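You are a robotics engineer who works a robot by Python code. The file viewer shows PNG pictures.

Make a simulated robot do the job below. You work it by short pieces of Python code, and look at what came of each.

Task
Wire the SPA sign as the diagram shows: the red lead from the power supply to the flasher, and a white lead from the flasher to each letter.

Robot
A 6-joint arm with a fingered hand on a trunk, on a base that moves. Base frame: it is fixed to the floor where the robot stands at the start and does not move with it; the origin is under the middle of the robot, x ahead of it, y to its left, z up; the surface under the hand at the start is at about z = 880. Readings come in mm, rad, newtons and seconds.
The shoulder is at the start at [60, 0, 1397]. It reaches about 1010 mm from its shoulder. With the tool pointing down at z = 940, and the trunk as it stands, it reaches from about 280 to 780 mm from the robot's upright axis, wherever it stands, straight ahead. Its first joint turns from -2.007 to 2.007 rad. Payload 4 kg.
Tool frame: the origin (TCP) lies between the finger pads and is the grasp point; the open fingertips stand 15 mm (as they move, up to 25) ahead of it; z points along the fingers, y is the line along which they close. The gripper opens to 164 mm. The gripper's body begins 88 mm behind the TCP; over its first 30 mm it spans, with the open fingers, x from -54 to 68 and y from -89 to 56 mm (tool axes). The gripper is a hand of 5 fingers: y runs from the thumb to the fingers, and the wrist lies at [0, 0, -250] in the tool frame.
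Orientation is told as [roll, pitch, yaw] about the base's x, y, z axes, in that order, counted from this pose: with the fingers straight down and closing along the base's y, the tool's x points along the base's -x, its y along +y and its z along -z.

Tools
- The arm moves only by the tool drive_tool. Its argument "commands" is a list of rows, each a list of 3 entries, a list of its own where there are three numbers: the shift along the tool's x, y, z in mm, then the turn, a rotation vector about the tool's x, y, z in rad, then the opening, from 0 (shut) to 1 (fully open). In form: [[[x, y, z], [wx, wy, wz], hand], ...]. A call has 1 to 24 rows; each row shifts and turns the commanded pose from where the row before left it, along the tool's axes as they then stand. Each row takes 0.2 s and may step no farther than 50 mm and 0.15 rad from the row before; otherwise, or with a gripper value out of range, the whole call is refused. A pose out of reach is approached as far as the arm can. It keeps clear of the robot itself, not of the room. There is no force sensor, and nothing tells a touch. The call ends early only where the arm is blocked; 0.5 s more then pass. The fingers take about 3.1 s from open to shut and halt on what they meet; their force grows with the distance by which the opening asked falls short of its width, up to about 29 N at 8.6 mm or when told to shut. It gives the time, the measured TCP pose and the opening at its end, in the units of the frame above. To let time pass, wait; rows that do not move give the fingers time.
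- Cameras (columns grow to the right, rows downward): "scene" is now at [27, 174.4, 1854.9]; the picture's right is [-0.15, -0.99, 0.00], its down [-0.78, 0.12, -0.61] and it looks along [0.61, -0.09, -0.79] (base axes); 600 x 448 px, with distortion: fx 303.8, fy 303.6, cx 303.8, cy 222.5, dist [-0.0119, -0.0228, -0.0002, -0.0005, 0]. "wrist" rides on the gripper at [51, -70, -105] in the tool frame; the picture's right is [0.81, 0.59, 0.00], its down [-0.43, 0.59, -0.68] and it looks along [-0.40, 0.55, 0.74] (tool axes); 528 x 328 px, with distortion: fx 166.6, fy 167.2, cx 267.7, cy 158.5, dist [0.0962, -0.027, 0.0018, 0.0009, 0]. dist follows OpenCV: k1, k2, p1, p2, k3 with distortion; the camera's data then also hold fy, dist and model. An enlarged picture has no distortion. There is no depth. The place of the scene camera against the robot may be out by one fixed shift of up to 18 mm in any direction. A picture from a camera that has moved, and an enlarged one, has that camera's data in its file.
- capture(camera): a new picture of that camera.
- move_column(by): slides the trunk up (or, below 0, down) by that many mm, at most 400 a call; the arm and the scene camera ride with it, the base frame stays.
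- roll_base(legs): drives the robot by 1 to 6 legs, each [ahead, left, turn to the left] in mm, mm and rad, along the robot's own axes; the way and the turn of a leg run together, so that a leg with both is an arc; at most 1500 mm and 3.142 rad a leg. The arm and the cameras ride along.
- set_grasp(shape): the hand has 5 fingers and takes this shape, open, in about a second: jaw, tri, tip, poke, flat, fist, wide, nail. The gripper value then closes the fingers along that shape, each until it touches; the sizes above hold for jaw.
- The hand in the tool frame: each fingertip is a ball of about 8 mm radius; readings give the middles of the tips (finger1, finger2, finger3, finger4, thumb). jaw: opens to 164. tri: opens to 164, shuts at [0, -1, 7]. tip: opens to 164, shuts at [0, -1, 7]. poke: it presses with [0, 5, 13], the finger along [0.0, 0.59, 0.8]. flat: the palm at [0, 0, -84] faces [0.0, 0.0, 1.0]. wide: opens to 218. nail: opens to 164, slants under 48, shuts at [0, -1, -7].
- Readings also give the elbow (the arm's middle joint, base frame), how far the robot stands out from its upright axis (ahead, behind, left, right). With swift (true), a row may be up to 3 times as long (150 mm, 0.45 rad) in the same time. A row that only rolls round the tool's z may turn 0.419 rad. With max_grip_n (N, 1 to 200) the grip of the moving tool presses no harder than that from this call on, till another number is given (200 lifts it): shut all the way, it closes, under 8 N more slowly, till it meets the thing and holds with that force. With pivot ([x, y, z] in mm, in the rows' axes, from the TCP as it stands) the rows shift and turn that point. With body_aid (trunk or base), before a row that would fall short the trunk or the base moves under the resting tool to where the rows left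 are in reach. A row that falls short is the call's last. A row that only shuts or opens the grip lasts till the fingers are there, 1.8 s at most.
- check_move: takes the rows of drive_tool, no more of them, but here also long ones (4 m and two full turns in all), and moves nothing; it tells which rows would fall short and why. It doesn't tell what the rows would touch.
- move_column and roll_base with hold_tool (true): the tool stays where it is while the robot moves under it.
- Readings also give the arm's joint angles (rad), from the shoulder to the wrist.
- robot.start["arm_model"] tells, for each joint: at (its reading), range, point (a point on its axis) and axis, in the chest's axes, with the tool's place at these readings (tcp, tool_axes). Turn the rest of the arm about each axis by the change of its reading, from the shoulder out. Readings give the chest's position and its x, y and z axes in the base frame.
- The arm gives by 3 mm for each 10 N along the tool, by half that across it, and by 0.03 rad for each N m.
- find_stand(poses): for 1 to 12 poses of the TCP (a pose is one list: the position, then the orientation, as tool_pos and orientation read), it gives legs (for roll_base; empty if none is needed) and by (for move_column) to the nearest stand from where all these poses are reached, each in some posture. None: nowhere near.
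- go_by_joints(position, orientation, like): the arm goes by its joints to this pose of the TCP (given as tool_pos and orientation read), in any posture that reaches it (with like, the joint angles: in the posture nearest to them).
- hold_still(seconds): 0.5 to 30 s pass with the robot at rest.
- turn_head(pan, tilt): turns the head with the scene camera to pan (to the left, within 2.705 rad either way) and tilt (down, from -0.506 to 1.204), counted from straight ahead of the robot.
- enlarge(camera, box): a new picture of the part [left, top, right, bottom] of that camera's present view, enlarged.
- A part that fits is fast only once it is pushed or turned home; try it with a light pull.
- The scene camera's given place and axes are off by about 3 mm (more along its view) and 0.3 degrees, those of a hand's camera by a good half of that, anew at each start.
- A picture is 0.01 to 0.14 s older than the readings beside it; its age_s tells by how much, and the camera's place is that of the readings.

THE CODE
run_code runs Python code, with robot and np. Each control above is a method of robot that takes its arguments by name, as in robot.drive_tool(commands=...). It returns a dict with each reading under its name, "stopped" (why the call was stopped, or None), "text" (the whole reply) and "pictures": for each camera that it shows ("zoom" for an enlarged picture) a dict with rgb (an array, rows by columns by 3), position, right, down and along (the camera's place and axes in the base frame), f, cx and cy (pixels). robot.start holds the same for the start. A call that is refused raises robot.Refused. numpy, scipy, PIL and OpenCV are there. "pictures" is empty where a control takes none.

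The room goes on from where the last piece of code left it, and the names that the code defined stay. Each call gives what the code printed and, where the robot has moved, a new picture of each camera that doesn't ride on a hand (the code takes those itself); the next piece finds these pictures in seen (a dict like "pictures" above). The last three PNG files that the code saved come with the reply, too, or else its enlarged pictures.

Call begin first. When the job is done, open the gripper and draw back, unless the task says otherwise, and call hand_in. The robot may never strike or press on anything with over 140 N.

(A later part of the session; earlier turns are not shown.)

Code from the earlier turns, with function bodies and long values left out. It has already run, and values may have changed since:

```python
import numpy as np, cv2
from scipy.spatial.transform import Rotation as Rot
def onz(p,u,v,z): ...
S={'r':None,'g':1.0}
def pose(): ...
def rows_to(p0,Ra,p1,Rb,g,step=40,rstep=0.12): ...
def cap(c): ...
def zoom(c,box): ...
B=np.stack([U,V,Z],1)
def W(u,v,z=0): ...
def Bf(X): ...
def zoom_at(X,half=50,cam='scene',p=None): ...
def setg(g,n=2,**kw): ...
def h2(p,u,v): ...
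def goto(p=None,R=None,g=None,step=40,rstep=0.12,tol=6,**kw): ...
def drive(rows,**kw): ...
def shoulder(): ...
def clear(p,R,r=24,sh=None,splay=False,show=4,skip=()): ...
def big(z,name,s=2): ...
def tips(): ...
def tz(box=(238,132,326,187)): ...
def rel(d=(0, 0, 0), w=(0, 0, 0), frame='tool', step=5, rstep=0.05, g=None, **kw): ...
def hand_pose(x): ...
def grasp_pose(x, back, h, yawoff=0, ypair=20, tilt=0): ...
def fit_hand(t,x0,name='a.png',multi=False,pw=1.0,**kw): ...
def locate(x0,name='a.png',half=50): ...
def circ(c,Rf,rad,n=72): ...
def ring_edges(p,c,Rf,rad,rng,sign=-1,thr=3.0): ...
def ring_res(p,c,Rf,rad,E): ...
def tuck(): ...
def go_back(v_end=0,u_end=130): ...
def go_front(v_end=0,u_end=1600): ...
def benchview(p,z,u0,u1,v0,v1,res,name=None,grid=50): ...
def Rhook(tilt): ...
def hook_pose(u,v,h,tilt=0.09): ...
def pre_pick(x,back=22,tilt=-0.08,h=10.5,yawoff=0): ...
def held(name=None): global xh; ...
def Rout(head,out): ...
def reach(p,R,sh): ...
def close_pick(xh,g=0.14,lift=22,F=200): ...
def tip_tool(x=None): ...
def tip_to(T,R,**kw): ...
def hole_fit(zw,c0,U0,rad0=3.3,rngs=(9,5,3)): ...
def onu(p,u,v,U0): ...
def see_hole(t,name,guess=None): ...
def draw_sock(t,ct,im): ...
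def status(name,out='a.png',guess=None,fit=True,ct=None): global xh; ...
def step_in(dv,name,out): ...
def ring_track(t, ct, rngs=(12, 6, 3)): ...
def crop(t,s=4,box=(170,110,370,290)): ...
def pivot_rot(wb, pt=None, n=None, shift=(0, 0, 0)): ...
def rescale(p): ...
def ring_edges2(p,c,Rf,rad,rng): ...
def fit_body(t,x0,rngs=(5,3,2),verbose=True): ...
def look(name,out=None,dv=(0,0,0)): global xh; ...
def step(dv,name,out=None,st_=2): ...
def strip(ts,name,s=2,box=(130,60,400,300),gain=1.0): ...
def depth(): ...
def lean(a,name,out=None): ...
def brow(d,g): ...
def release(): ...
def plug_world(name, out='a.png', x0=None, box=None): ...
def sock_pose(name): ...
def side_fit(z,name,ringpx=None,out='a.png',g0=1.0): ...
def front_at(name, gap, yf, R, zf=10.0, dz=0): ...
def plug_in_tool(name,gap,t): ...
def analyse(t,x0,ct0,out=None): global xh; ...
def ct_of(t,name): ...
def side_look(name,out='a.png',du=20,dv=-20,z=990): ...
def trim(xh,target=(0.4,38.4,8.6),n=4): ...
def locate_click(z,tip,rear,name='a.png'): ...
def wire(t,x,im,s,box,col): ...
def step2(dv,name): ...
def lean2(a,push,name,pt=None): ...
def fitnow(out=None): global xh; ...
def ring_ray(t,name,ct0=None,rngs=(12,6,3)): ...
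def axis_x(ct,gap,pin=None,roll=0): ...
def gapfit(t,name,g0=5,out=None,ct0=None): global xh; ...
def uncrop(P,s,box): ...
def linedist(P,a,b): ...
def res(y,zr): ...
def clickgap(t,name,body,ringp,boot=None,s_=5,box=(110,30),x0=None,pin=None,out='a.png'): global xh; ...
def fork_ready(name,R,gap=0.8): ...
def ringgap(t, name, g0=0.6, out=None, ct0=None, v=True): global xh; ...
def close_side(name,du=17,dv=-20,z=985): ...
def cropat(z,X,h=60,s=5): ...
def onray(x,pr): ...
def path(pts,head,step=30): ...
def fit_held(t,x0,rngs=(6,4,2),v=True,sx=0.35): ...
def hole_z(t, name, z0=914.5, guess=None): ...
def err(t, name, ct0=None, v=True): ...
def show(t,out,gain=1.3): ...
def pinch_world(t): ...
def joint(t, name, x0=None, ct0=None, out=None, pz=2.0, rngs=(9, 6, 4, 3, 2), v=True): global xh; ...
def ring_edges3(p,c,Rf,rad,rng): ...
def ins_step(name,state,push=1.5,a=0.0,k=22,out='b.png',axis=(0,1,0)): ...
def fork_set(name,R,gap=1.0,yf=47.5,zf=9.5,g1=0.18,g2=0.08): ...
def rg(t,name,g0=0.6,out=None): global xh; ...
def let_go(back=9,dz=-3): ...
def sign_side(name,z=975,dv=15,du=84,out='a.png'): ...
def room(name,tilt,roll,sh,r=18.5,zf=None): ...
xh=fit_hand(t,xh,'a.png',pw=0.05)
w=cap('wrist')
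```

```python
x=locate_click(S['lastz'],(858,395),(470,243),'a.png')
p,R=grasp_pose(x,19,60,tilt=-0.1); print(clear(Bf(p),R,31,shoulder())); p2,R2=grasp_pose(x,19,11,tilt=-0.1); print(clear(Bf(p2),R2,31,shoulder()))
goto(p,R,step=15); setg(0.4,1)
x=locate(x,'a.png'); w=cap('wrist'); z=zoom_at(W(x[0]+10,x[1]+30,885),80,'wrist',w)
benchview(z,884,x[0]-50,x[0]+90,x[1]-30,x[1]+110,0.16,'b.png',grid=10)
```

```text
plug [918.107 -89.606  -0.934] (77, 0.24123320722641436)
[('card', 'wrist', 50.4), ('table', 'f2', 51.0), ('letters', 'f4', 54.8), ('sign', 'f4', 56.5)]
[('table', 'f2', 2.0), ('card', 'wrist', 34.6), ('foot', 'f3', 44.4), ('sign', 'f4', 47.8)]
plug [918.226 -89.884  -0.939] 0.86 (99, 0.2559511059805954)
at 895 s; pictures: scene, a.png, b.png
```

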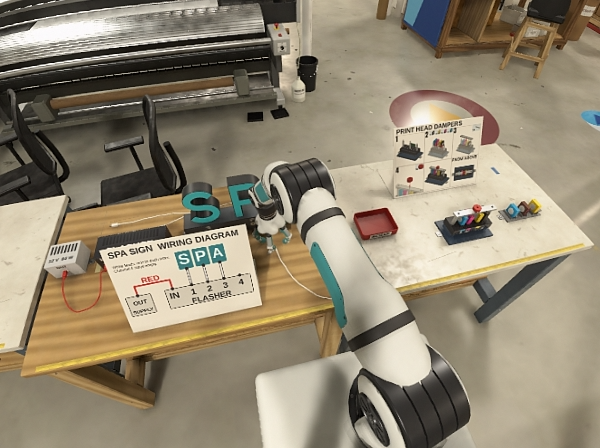

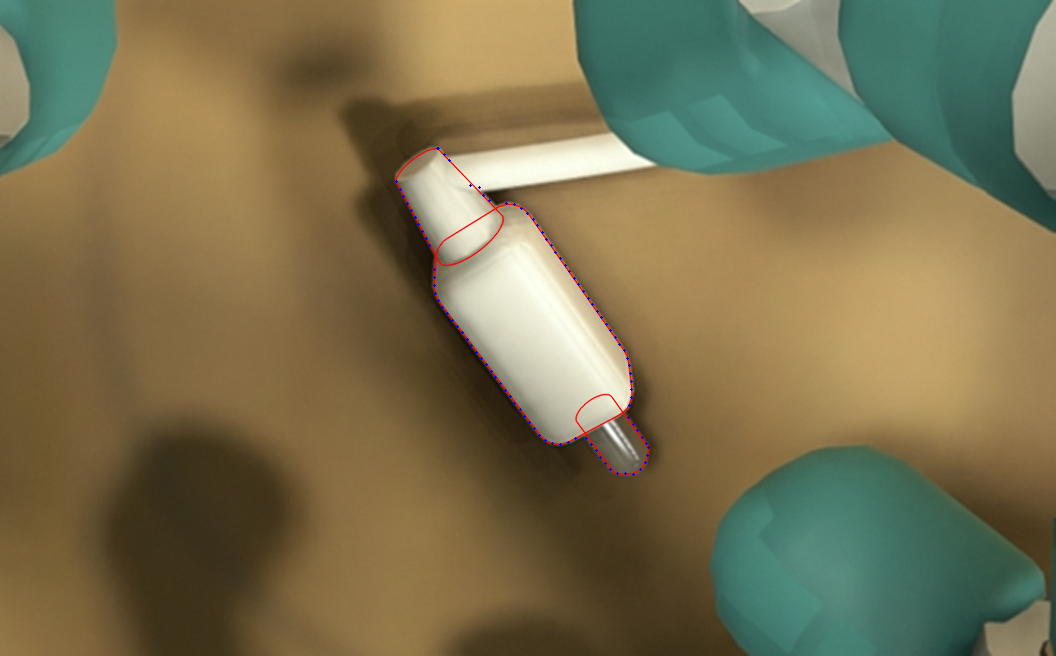

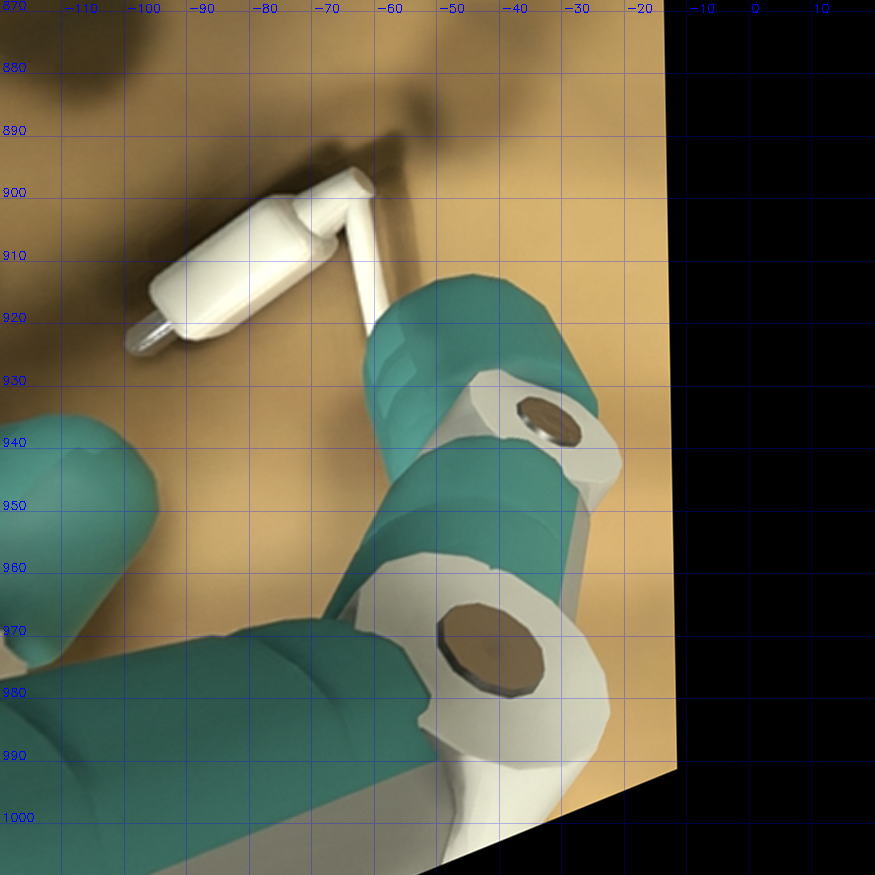

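```python
xt,xh=pre_pick(x,back=16.5,tilt=-0.1,h=11)
xh=trim(xh,(0.4,35.5,8.6))
setg(0.13,1,max_grip_n=8); tips(); t=tz(); xh=fit_hand(t,xh+[0,-2,0,0,0,0],'b.png',multi=True,pw=0.3)
```

```text
clear [('card', 'wrist', 31.8), ('sign', 'f4', 49.4), ('letters', 'f4', 57.2), ('flasher', 'f3', 319.2)]
plug [919.882 -89.633  -0.942] 0.78 (98, 0.22432948981581208)
in hand [ 2.897 36.495 23.133  0.006 -0.097 -0.005] tip [ 2.846 45.673 22.24 ] 89 (95, 0.06094128651019002)
rel [ 2.101 37.732 24.956  0.009 -0.1    0.   ] (96, 0.3702108407880399)
w 45.0 tips [[28.1, -9.1, 7.3], [16.1, 23.8, 6.7], [-17.5, 24.3, 6.8], [-27.8, -10.5, 7.0], [0.3, -29.5, 5.6]] tcp [898.8 -62.3 900.7]
in hand [ 1.242 35.387  8.727 -0.007 -0.104  0.018] tip [ 1.308 44.558  7.767] 114 (129, 0.035940237439390316)
in hand [ 0.506 35.667  8.451 -0.008 -0.106  0.014] tip [ 0.579 44.837  7.477] 121 (135, 0.05875838921280685)
w 45.0 tips [[28.1, -9.1, 7.3], [16.1, 23.8, 6.7], [-17.5, 24.3, 6.8], [-27.8, -10.5, 7.0], [0.3, -29.5, 5.6]] tcp [899.  -59.6 901.4]
w 26.5 tips [[11.9, -4.6, 3.4], [10.4, 11.0, 4.0], [-11.7, 9.7, 3.8], [-10.9, -3.9, 1.9], [-0.2, -15.8, 2.8]] tcp [899.  -59.6 901.4]
in hand [ 4.876 17.49  -2.143  0.09   0.061 -0.07 ] tip [ 4.053 26.658 -1.585] 40 (42, 0.3519690281711151)
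at 902 s; pictures: scene, a.png, b.png
```

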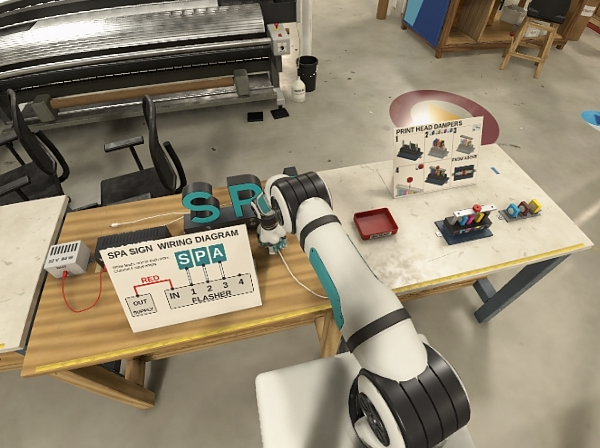

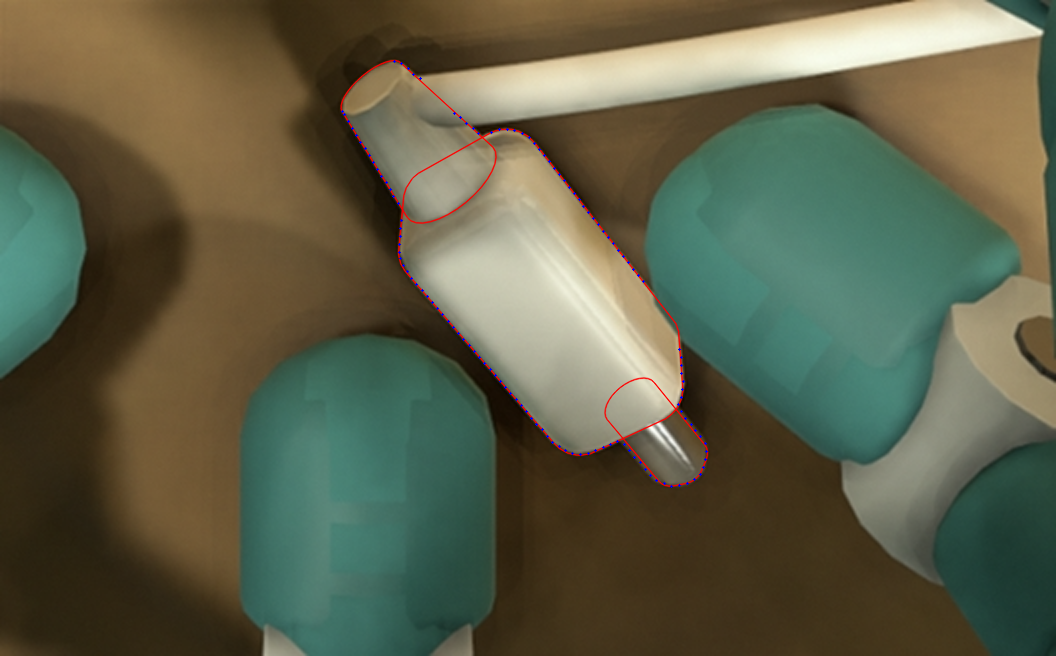

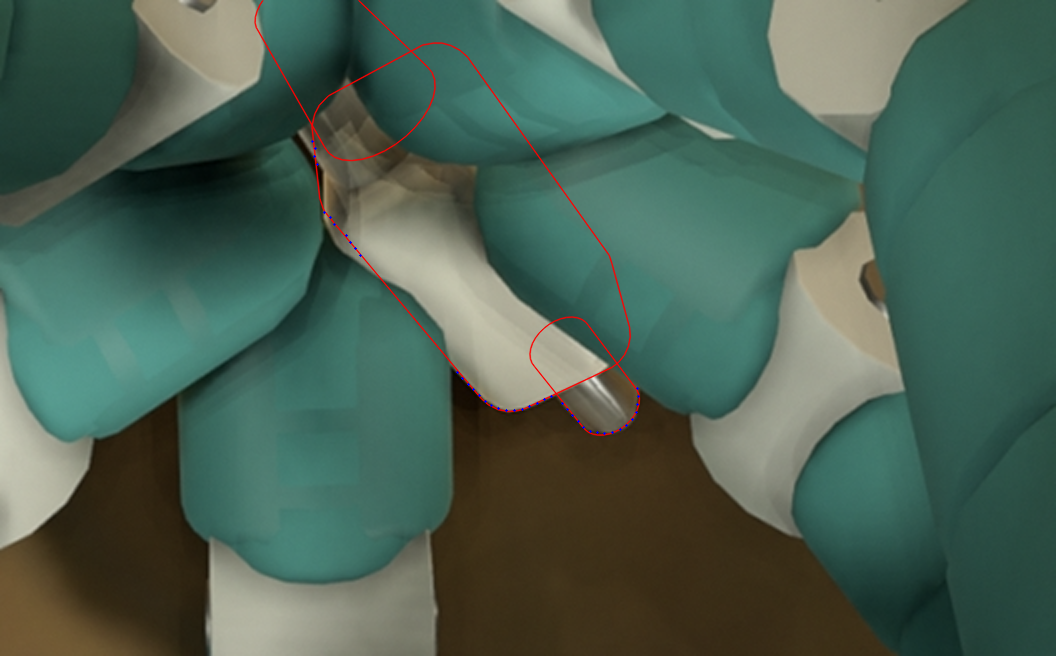

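```python
p,Rr=pose(); pv=p+Rr@np.array([0,-6,10.]); rows=[]; pc,Rc=p,Rr
for i in range(1,19):
    Rm=Rot.from_rotvec([0,0,-1.85*i/18]).as_matrix(); pn=pv+Rm@(p-pv)+B@np.array([-4,12,0.5])*i/18; Rn=Rm@Rr
    rows+=rows_to(pc,Rc,pn,Rn,S['g'],20,0.12); pc,Rc=pn,Rn
    if i%6==0: print(clear(Bf(pn),Rn,31,shoulder(),skip=('table',))[:2])
drive(rows); tips(); t=tz(); big(t,'c.png',2)
Rq=pose()[1]; drive([[[0,-3,0],[0,0,0],0.17],[[0,-3,0],[0,0,0],0.22],[[0,0,0],[0,0,0],0.3]]); S['g']=0.3; tips()
rel((0,0,40),frame='bench',step=10); tips()
w=cap('wrist'); big(w,'b.png',2)
```

```text
[('card', 'fore', 42.0), ('foot', 'f2', 43.6)]
[('sign', 'f3', 36.7), ('letters', 'f3', 45.5)]
[('sign', 'f3', 30.5), ('letters', 'wrist', 37.5)]
w 20.3 tips [[17.7, -6.3, 7.3], [11.3, 14.4, 6.4], [-12.1, 14.8, 6.2], [-17.1, -5.8, 5.9], [0.3, -19.2, 6.8]] tcp [885.4 -44.7 901. ]
w 48.5 tips [[30.8, -9.9, 6.8], [19.7, 27.1, 7.2], [-19.9, 27.3, 6.6], [-30.8, -9.9, 6.7], [-0.4, -31.9, 6.5]] tcp [890.8 -43.1 901. ]
w 48.5 tips [[30.8, -9.9, 6.8], [19.0, 26.2, 5.7], [-19.9, 27.3, 6.6], [-30.8, -9.9, 6.7], [-0.4, -31.9, 6.5]] tcp [890.6 -43.6 941.3]
at 909 s; pictures: scene, c.png, b.png
```

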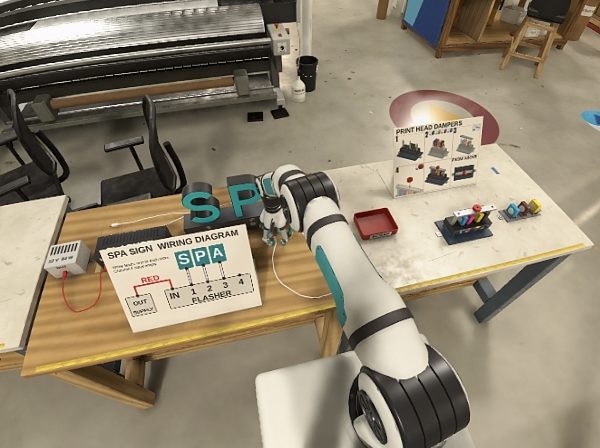

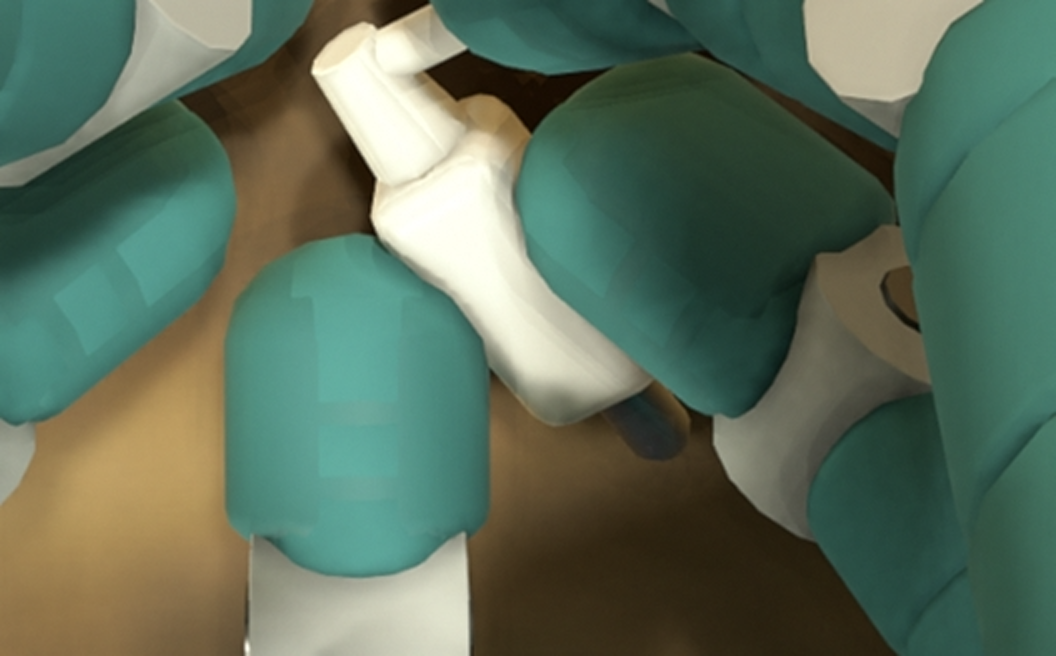

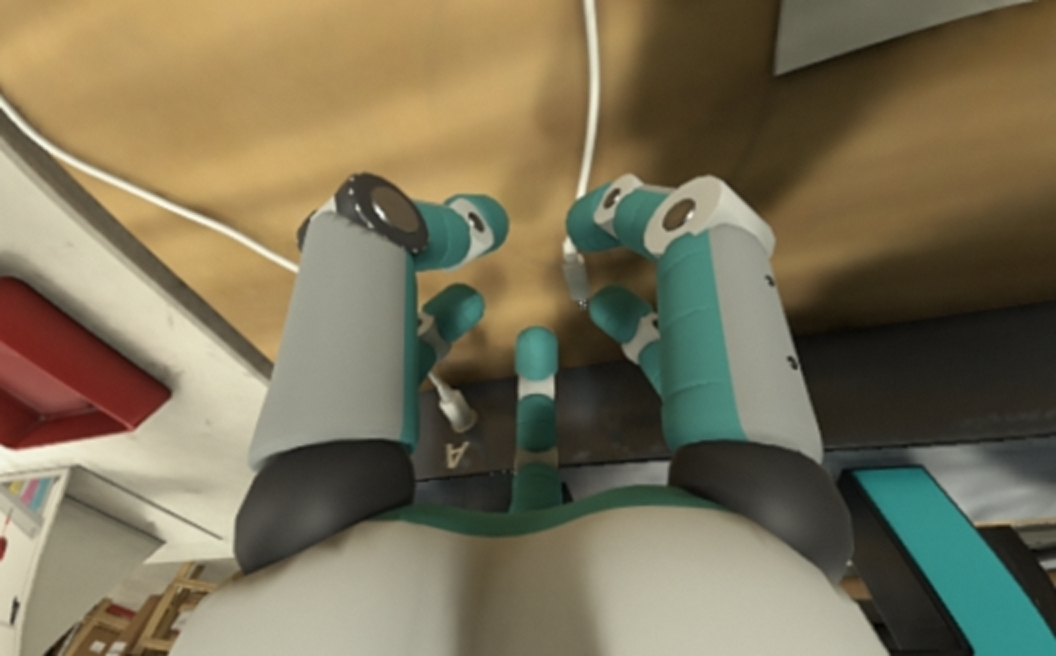

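```python
w=cap('wrist'); a=Bf(onz(*h2(w,584,307),886)); b=Bf(onz(*h2(w,568,240),886)); x0=np.array([a[0]+9,a[1],np.arctan2(a[1]-b[1],a[0]-b[0])]); print(x0)
p,R=grasp_pose(x0,19,55,tilt=-0.1); goto(p,R,step=15)
x=locate(x0,'c.png'); assert S['sc']>0.5
xt,xh=pre_pick(x,back=19.5,tilt=-0.1,h=11)
xh=trim(xh,(0.4,39.0,8.4))
t=tz(); xh=fit_hand(t,xh,'a.png',pw=0.05); big(zoom('wrist',(218,90,338,190)),'b.png',2)
```

```text
[849.83  -56.177   3.138]
plug [849.223 -55.184   3.151] 0.95 (105, 0.21823690781527008)
clear [('letters', 'wrist', 38.3), ('sign', 'f3', 42.2), ('card', 'cam', 62.7), ('flasher', 'f1', 331.6)]
plug [849.052 -57.678   3.152] 0.78 (88, 0.24853436954080443)
in hand [ 6.015 24.013  6.528  0.099  0.148  0.108] tip [ 5.118 33.089  7.89 ] 55 (74, 0.27145201676970837)
rel [-2.507 40.238 24.511 -0.003 -0.1    0.   ] (115, 0.31465965847704536)
w 44.7 tips [[29.4, -8.5, 7.3], [18.0, 23.6, 6.4], [-17.4, 24.3, 7.6], [-29.0, -9.7, 7.1], [-0.1, -30.6, 6.4]] tcp [888.6 -54.4 898.8]
in hand [ 1.215 38.957  8.523  0.    -0.105  0.016] tip [ 1.214 48.129  7.561] 119 (127, 0.03241147535169349)
in hand [-0.164 38.429  8.357  0.002 -0.101  0.009] tip [-0.184 47.603  7.423] 132 (137, 0.029043168714114248)
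w 44.7 tips [[29.4, -8.5, 7.3], [18.0, 23.6, 6.4], [-17.4, 24.3, 7.6], [-29.0, -9.7, 7.1], [-0.1, -30.6, 6.4]] tcp [888.2 -56.3 899.9]
in hand [-0.169 38.44   8.366  0.002 -0.101  0.01 ] tip [-0.189 47.614  7.433] 132 (137, 0.02180801903508712)
at 914 s; pictures: scene, c.png, a.png, b.png
```

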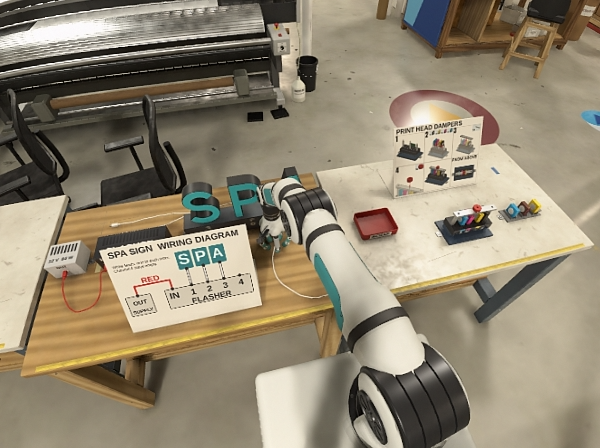

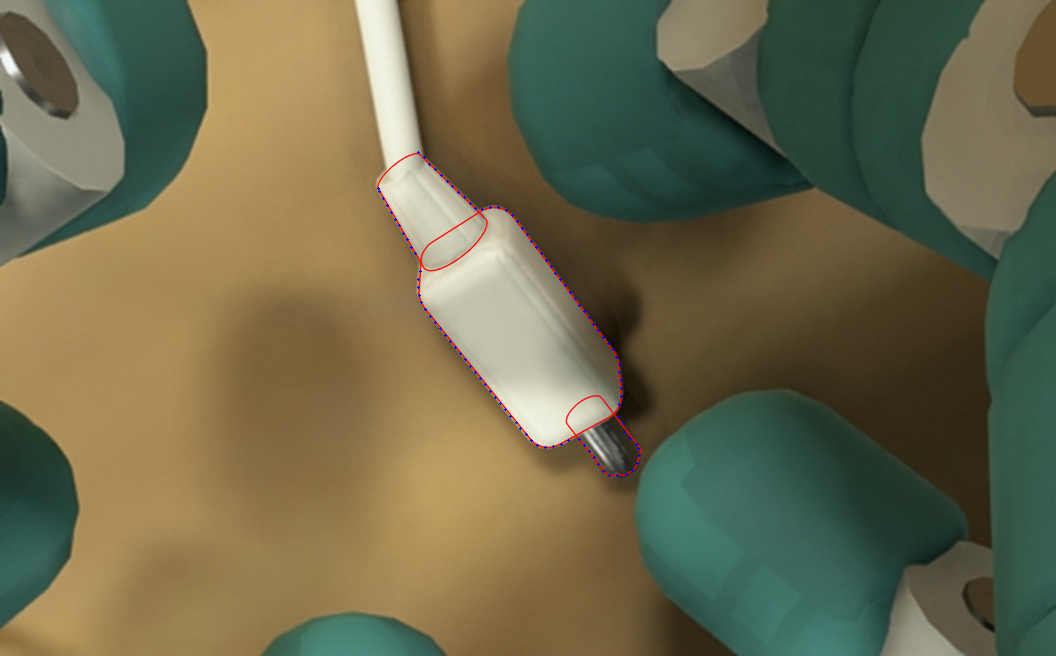

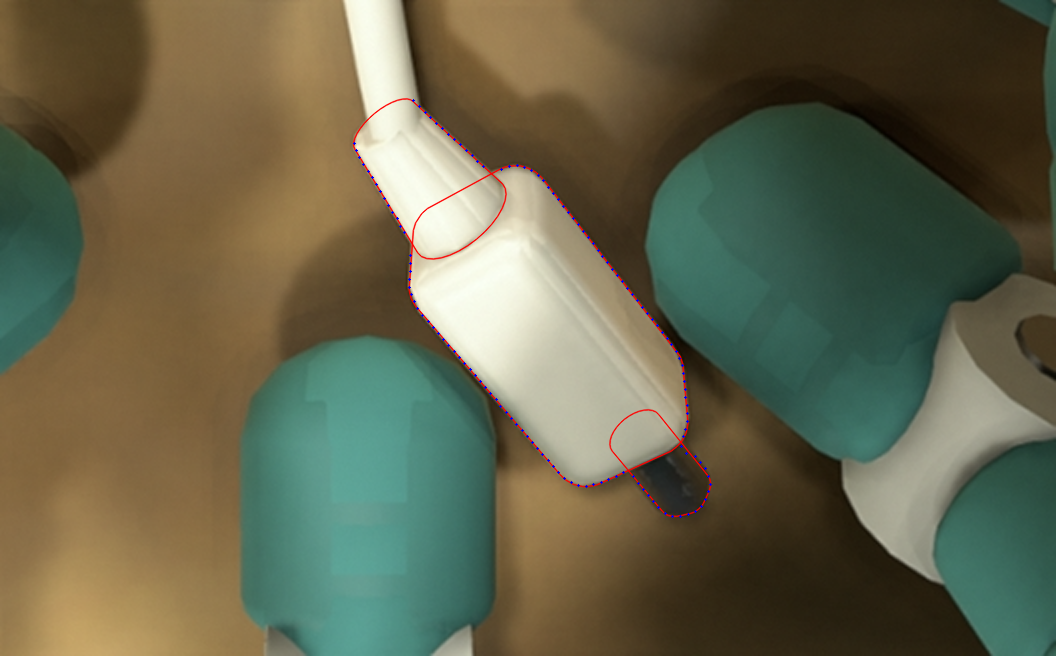

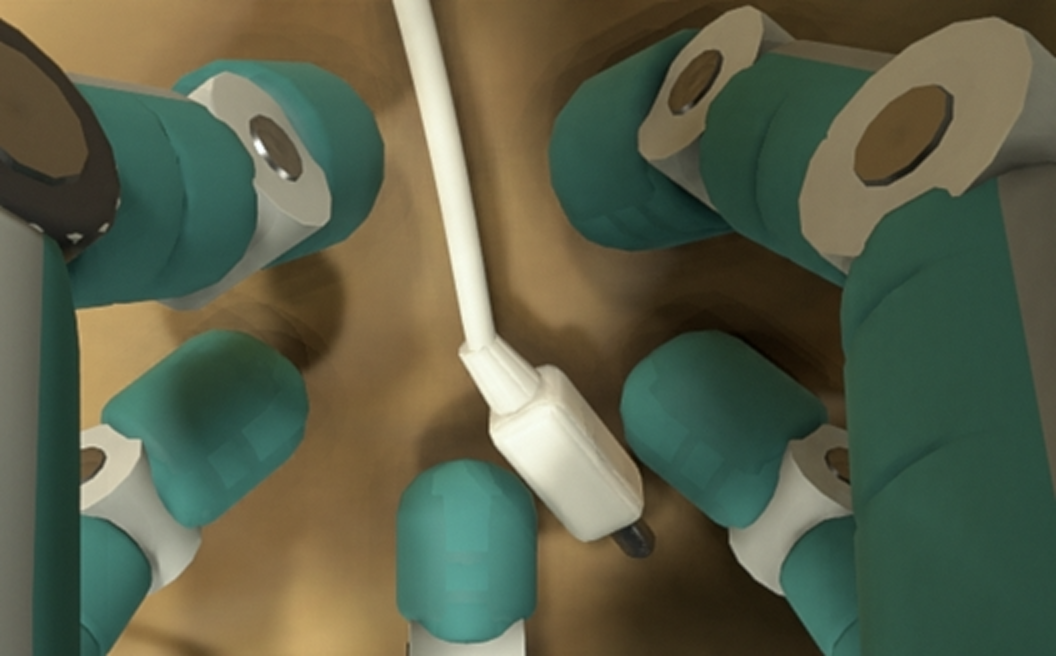

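```python
setg(0.12,1,max_grip_n=8); tips(); t=tz(); xh=fit_hand(t,xh+[0,-3,0,0,0,0],'b.png',multi=True,pw=0.3)
if S['r']['fingertips'][0][0]>14:
    rel((0,0,22),frame='bench',step=8); tips(); t=tz(); xh=fit_hand(t,xh,'c.png',multi=True,pw=0.3)
```

```text
w 24.7 tips [[9.3, -2.5, 1.2], [12.2, 10.5, 4.3], [-11.0, 9.9, 4.0], [-8.2, -3.1, 1.1], [-0.2, -14.0, 2.9]] tcp [888.5 -56.1 899.8]
in hand [-0.378 29.777  6.111  0.082 -0.067 -0.005] tip [-1.13  38.947  5.497] 47 (48, 0.20156232804425586)
at 915 s; pictures: scene, b.png
```

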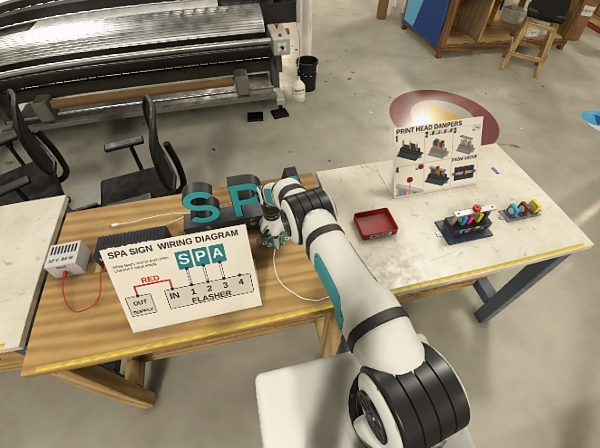

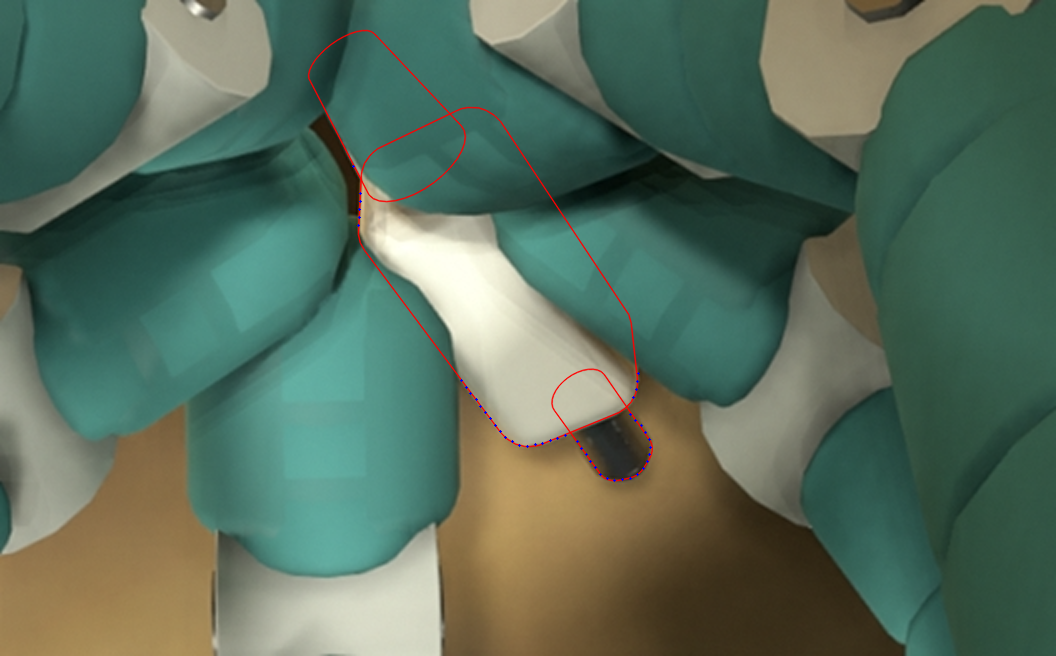

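```python
setg(0.17,1); tips()
setg(0.24,1); tips(); t=tz(); xh=fit_hand(t,np.array([0,38,8.4,0,-0.1,0]),'a.png',multi=True,pw=0.05)
```

```text
w 26.2 tips [[19.7, -6.1, 6.0], [14.6, 17.0, 5.8], [-13.3, 16.1, 6.1], [-18.8, -5.3, 5.9], [0.5, -21.7, 6.4]] tcp [888.4 -56.1 899.8]
w 39.8 tips [[26.0, -8.2, 6.7], [15.9, 23.0, 6.2], [-16.1, 23.4, 5.9], [-25.8, -8.1, 7.2], [0.8, -27.7, 7.3]] tcp [888.4 -56.1 899.8]
in hand [-0.637 39.959  8.424  0.102 -0.08   0.034] tip [-1.571 49.103  7.686] 111 (114, 0.19585171287796604)
at 917 s; pictures: scene, a.png
```

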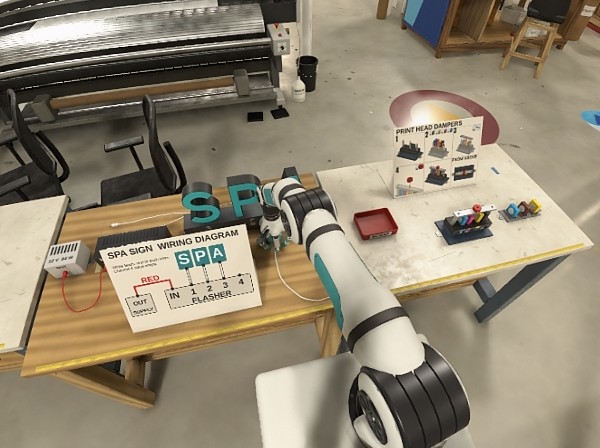

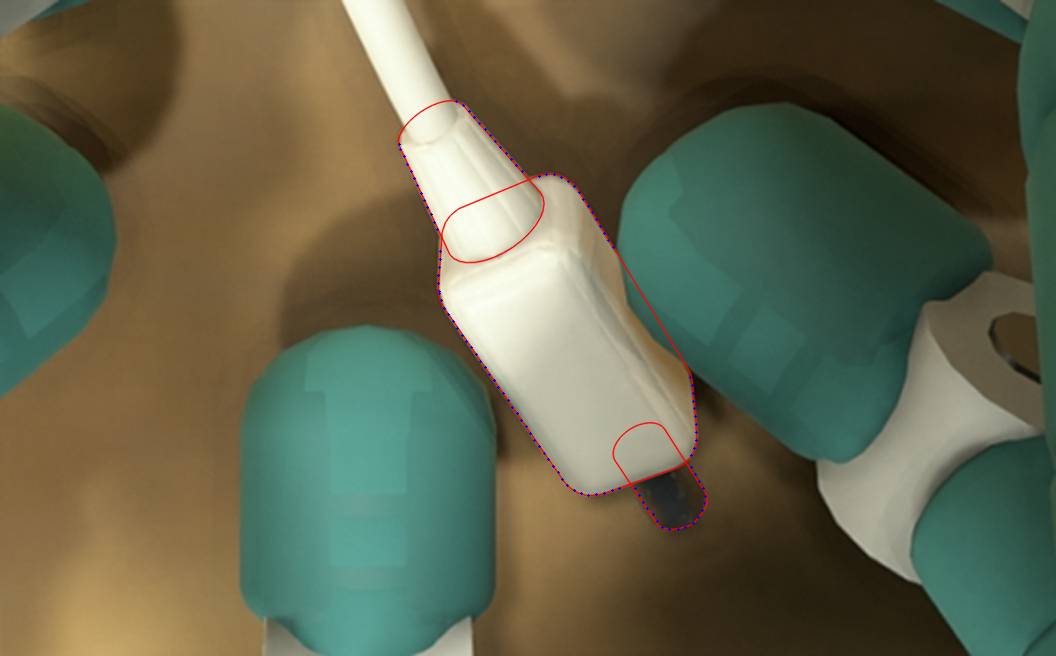

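```python
o,Rp=hand_pose(xh); c=o-20*Rp[:,0]
drive([[[c[0]-0.4,c[1]-18.4,0],[0,0,0.05],S['g']],[[0,0,0],[0,0,0.05],S['g']]],pivot=[0.4,18.4,10.])
t=tz(); xh=fit_hand(t,np.array([0.4,38.4,8.4,0,-0.1,0]),None,multi=True,pw=0.05); xh=trim(xh,(0.4,38.6,8.4))
for g in (0.19,0.165,0.145,0.125):
    setg(g,1,max_grip_n=8); tips(); t=tz(); xh=fit_hand(t,xh,'a.png',multi=True,pw=0.2)
    if S['r']['fingertips'][0][2]<4.5: break
```

```text
in hand [ 0.62  38.376  8.751  0.007 -0.085  0.029] tip [ 0.556 47.565  7.972] 111 (117, 0.03624033233285777)
w 39.5 tips [[26.0, -8.2, 6.7], [16.3, 21.6, 6.5], [-15.7, 22.4, 6.1], [-25.8, -8.1, 7.2], [0.8, -27.7, 7.3]] tcp [888.  -59.5 899.7]
w 32.9 tips [[19.9, -7.2, 5.0], [13.2, 16.8, 5.9], [-12.9, 16.5, 5.4], [-19.5, -6.5, 5.3], [0.4, -22.2, 6.4]] tcp [888.1 -59.4 899.6]
in hand [ 0.504 35.571  8.171  0.028 -0.053  0.022] tip [ 0.242 44.776  7.684] 78 (83, 0.20735386964664373)
w 27.6 tips [[15.8, -5.6, 5.1], [13.1, 14.9, 6.3], [-13.1, 13.8, 6.2], [-16.7, -4.7, 4.1], [-0.1, -19.4, 5.0]] tcp [888.1 -59.4 899.6]
in hand [-0.024 32.747  7.996  0.055 -0.092  0.024] tip [-0.524 41.916  7.153] 83 (87, 0.1647402851105968)
w 24.5 tips [[10.6, -2.1, 1.1], [11.9, 11.7, 3.8], [-11.5, 11.2, 3.2], [-8.5, -2.9, 1.3], [0.4, -14.9, 4.3]] tcp [888.1 -59.4 899.7]
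in hand [ 0.005 29.534  4.763  0.023 -0.192 -0.048] tip [-0.205 38.584  3.002] 53 (57, 0.13681266749361198)
at 922 s; pictures: scene, a.png
```

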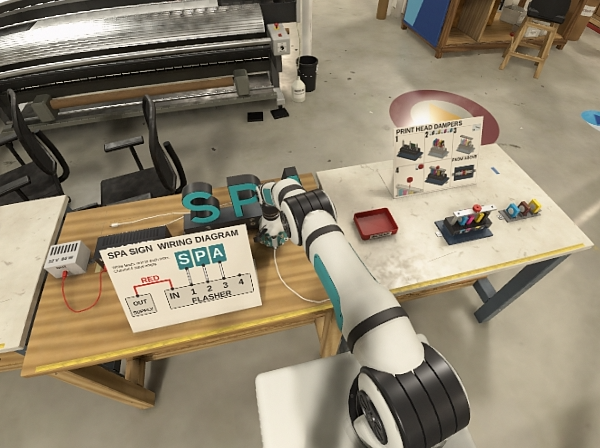

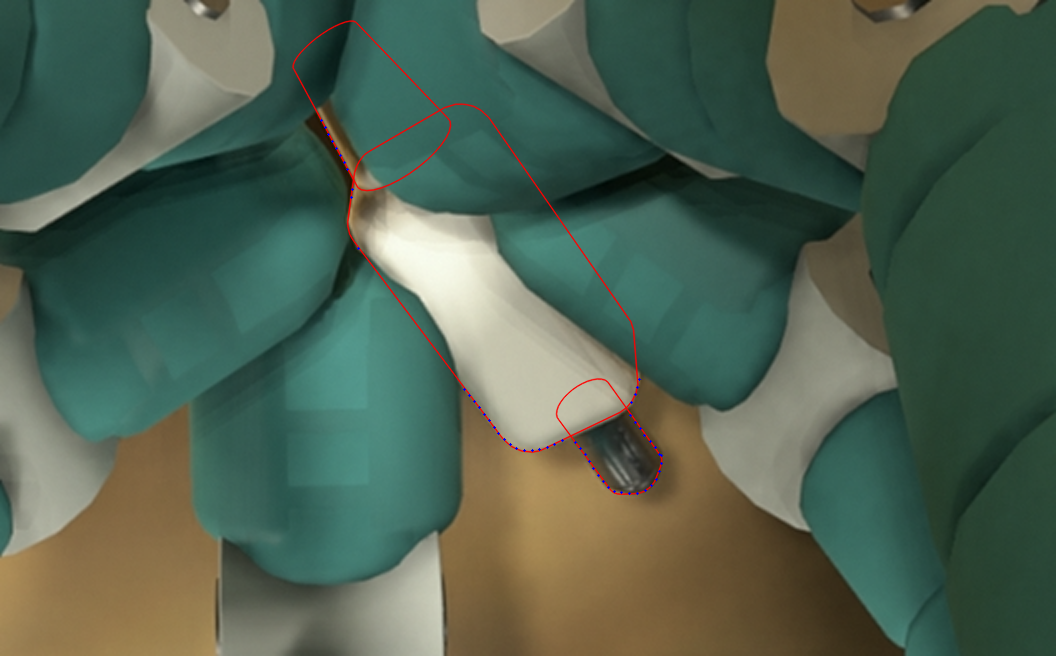

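```python
rel((20,0,0),frame='bench',step=5)
setg(0.17,1); setg(0.27,1,max_grip_n=200); t=tz(); xh=fit_hand(t,np.array([0,39,8.4,0,-0.1,0]),None,multi=True,pw=0.05)
o,Rp=hand_pose(xh); ow=Bf(t['tool'][0]+t['tool'][1]@o); aw=B.T@t['tool'][1]@Rp[:,0]; x=np.array([ow[0],ow[1],np.arctan2(aw[1],aw[0])]); print(x)
rel((0,0,30),frame='bench',step=10)
xt,xh=pre_pick(x,back=19.5,tilt=-0.21,h=11.5)
xh=trim(xh,(0.4,38.8,6.6))
big(zoom('wrist',(218,90,338,190)),'b.png',2)
```

```text
in hand [ 0.954 39.25   8.807  0.015 -0.078  0.033] tip [ 0.82  48.442  8.087] 119 (124, 0.022858666138086823)
[867.642 -57.774   3.046]
clear [('letters', 'wrist', 28.6), ('sign', 'f2', 52.8), ('card', 'cam', 56.3), ('flasher', 'f1', 325.5)]
plug [867.905 -57.176   3.053] 0.79 (88, 0.234340378928105)
in hand [-0.947 41.26  18.851  0.018 -0.178  0.016] tip [-1.11  50.335 17.221] 117 (120, 0.0760911145828007)
rel [-1.338 42.152 19.813  0.006 -0.212  0.   ] (125, 0.26189095140658986)
w 44.0 tips [[29.2, -8.5, 5.3], [18.1, 25.5, 6.9], [-18.2, 24.5, 5.9], [-27.8, -8.9, 6.8], [-0.2, -29.9, 7.9]] tcp [906.4 -60.  903.8]
in hand [ 0.117 39.549  7.152  0.017 -0.18   0.013] tip [-0.039 48.619  5.499] 136 (142, 0.05748623748579524)
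in hand [ 0.957 39.288  6.266  0.009 -0.18   0.015] tip [ 0.878 48.36   4.618] 133 (142, 0.031020538274908027)
w 44.0 tips [[29.2, -8.5, 5.3], [18.1, 25.5, 6.9], [-18.2, 24.5, 5.9], [-27.8, -8.9, 6.8], [-0.2, -29.9, 7.9]] tcp [904.9 -59.7 902.4]
at 931 s; pictures: scene, a.png, b.png
```

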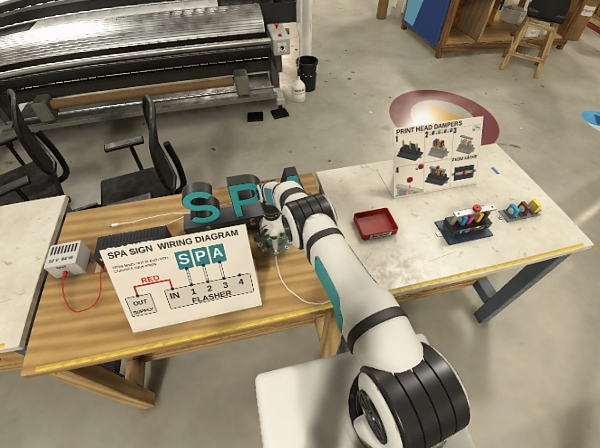

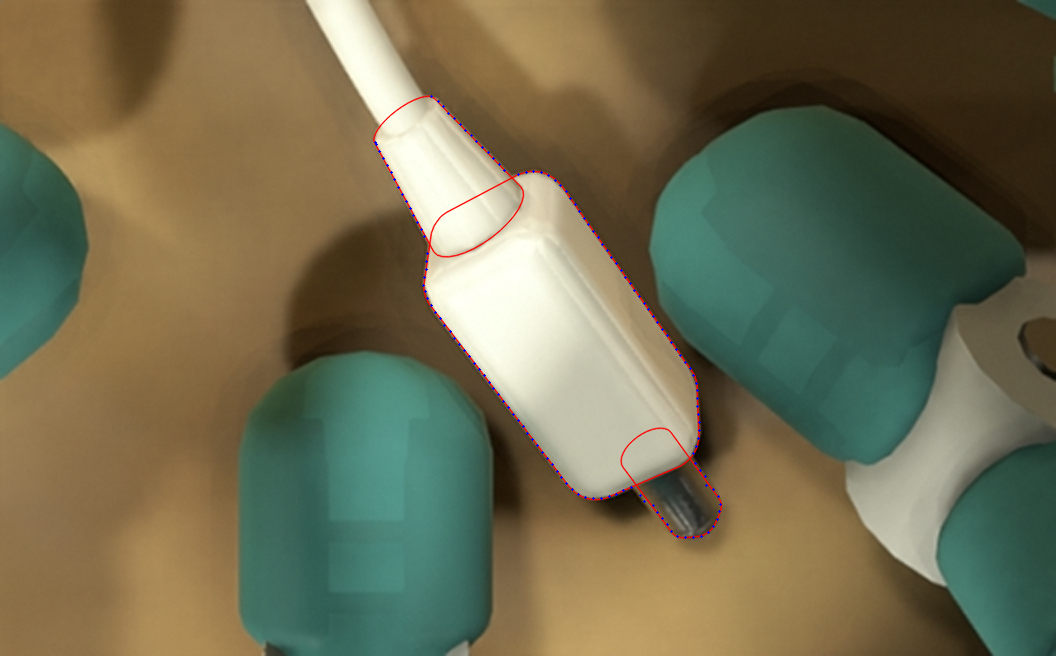

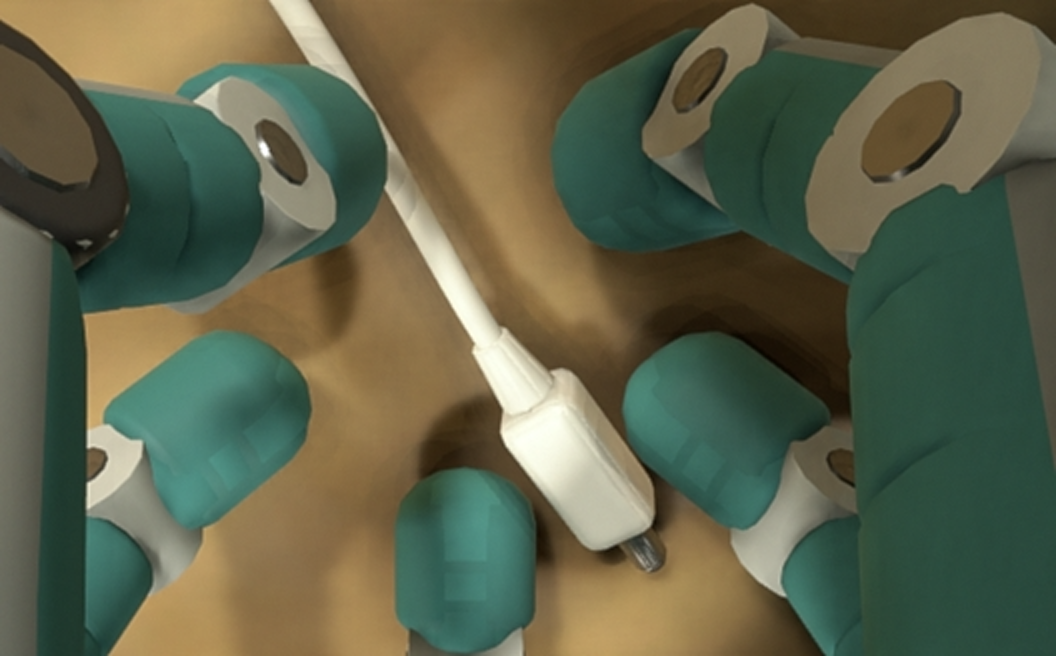

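```python
rel((0.5,0.5,0),step=2)
for g in (0.19,0.155,0.12):
    setg(g,1,max_grip_n=8); tips(); t=tz(); xh=fit_hand(t,xh,'a.png',multi=True,pw=0.2)
    if S['r']['gripper_width']>g*164+1.5 and g<0.18: break
```

```text
w 30.8 tips [[22.0, -6.9, 6.2], [14.0, 18.2, 6.3], [-14.2, 18.8, 6.6], [-22.3, -6.4, 6.4], [-0.3, -22.6, 6.1]] tcp [904.4 -59.9 901.9]
in hand [ 1.218 37.089  6.231 -0.011 -0.179  0.022] tip [ 1.318 46.162  4.589] 97 (100, 0.22038219091267625)
w 25.2 tips [[13.3, -4.9, 4.1], [11.5, 13.0, 5.1], [-11.9, 12.4, 5.2], [-13.3, -5.2, 3.6], [-0.6, -17.0, 5.5]] tcp [904.4 -59.9 901.9]
in hand [ 4.143 26.284 -2.59   0.074 -0.021 -0.274] tip [ 3.46  35.478 -2.782] 73 (87, 0.30626729110735756)
w 23.6 tips [[8.0, -2.8, 2.4], [11.8, 10.5, 4.0], [-12.2, 9.6, 4.2], [-9.2, -2.5, 2.3], [0.5, -14.6, 2.6]] tcp [904.4 -59.9 901.9]
in hand [ 1.558 28.39   3.372 -0.015 -0.146  0.157] tip [ 1.697 37.512  2.03 ] 55 (57, 0.17749056500257865)
at 936 s; pictures: scene, a.png
```

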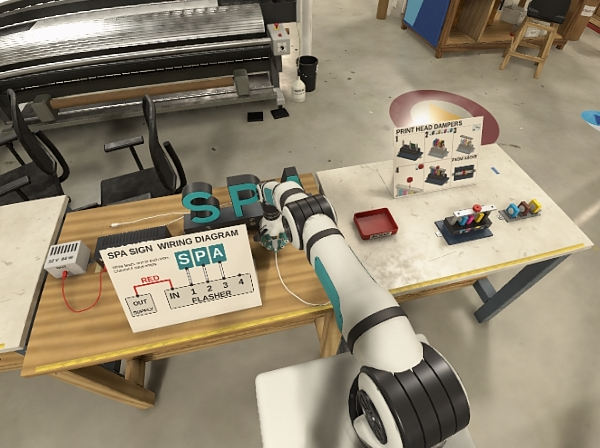

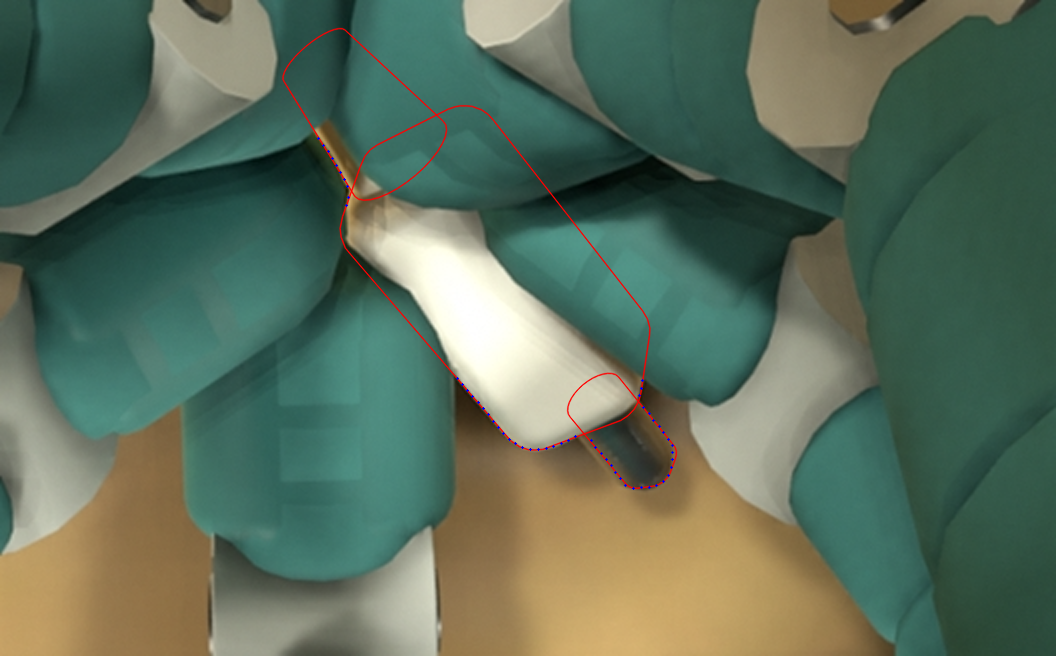

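```python
setg(0.17,1); setg(0.24,1); t=tz(); xh=fit_hand(t,np.array([0.4,39,6.4,0,-0.18,0]),None,multi=True,pw=0.05)
pivot_rot([0,0.05,0],pt=(0.4,18,10)); t=tz(); xh=fit_hand(t,xh+[0,0,1,0,0.05,0],None,multi=True,pw=0.05)
xh=trim(xh,(0.4,39.0,7.8)); t=tz(); xh=fit_hand(t,xh,'a.png',pw=0.05)
def quick_pick(g=0.12,fw=3.0,F=8):
    Rq=B.T@pose()[1]; f=Rq[:,1].copy(); f[2]=0; f/=np.linalg.norm(f); up=np.array([0,0,1.])
    drive([brow(f*fw*0.4,0.185),brow(f*fw*0.6,g),brow(f*1+up*3,g),brow(f*1+up*6,g),brow(f*1+up*8,g),brow(up*8,g)],max_grip_n=F); tips()
quick_pick()
t=tz(); big(t,'c.png',2)
try: xh=fit_hand(t,xh+[0,-3,0,0,0,0],'b.png',multi=True,pw=0.3)
except Exception as e: print(e)
```

```text
in hand [ 1.288 36.835  6.452 -0.01  -0.178  0.012] tip [ 1.379 45.91   4.821] 123 (131, 0.04807569574724484)
in hand [ 1.171 37.489  7.127 -0.011 -0.134  0.009] tip [ 1.273 46.627  5.894] 125 (129, 0.18333452205325582)
in hand [-0.31  38.801  7.936 -0.011 -0.132  0.002] tip [-0.207 47.942  6.722] 127 (133, 0.20730016306537918)
in hand [ 0.274 38.913  7.623 -0.012 -0.135  0.006] tip [ 0.38  48.049  6.38 ] 122 (131, 0.22707628590457224)
w 39.9 tips [[26.5, -8.5, 6.6], [17.1, 22.1, 7.2], [-16.5, 22.6, 6.1], [-25.7, -9.6, 5.7], [-0.4, -27.7, 5.8]] tcp [907.4 -61.  900.9]
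in hand [ 0.263 38.94   7.651 -0.012 -0.136  0.007] tip [ 0.372 48.075  6.4  ] 122 (131, 0.07309432076656977)
w 25.6 tips [[10.5, -2.9, 0.4], [11.4, 10.1, 3.2], [-11.4, 10.1, 3.2], [-8.4, -2.9, 0.7], [0.4, -15.0, 3.1]] tcp [901.4 -59.5 927.3]
in hand [ 4.316 21.953 -1.849  0.018 -0.116 -0.179] tip [ 4.151 31.111 -2.916] 44 (45, 0.1992586633693932)
at 941 s; pictures: scene, a.png, c.png, b.png
```

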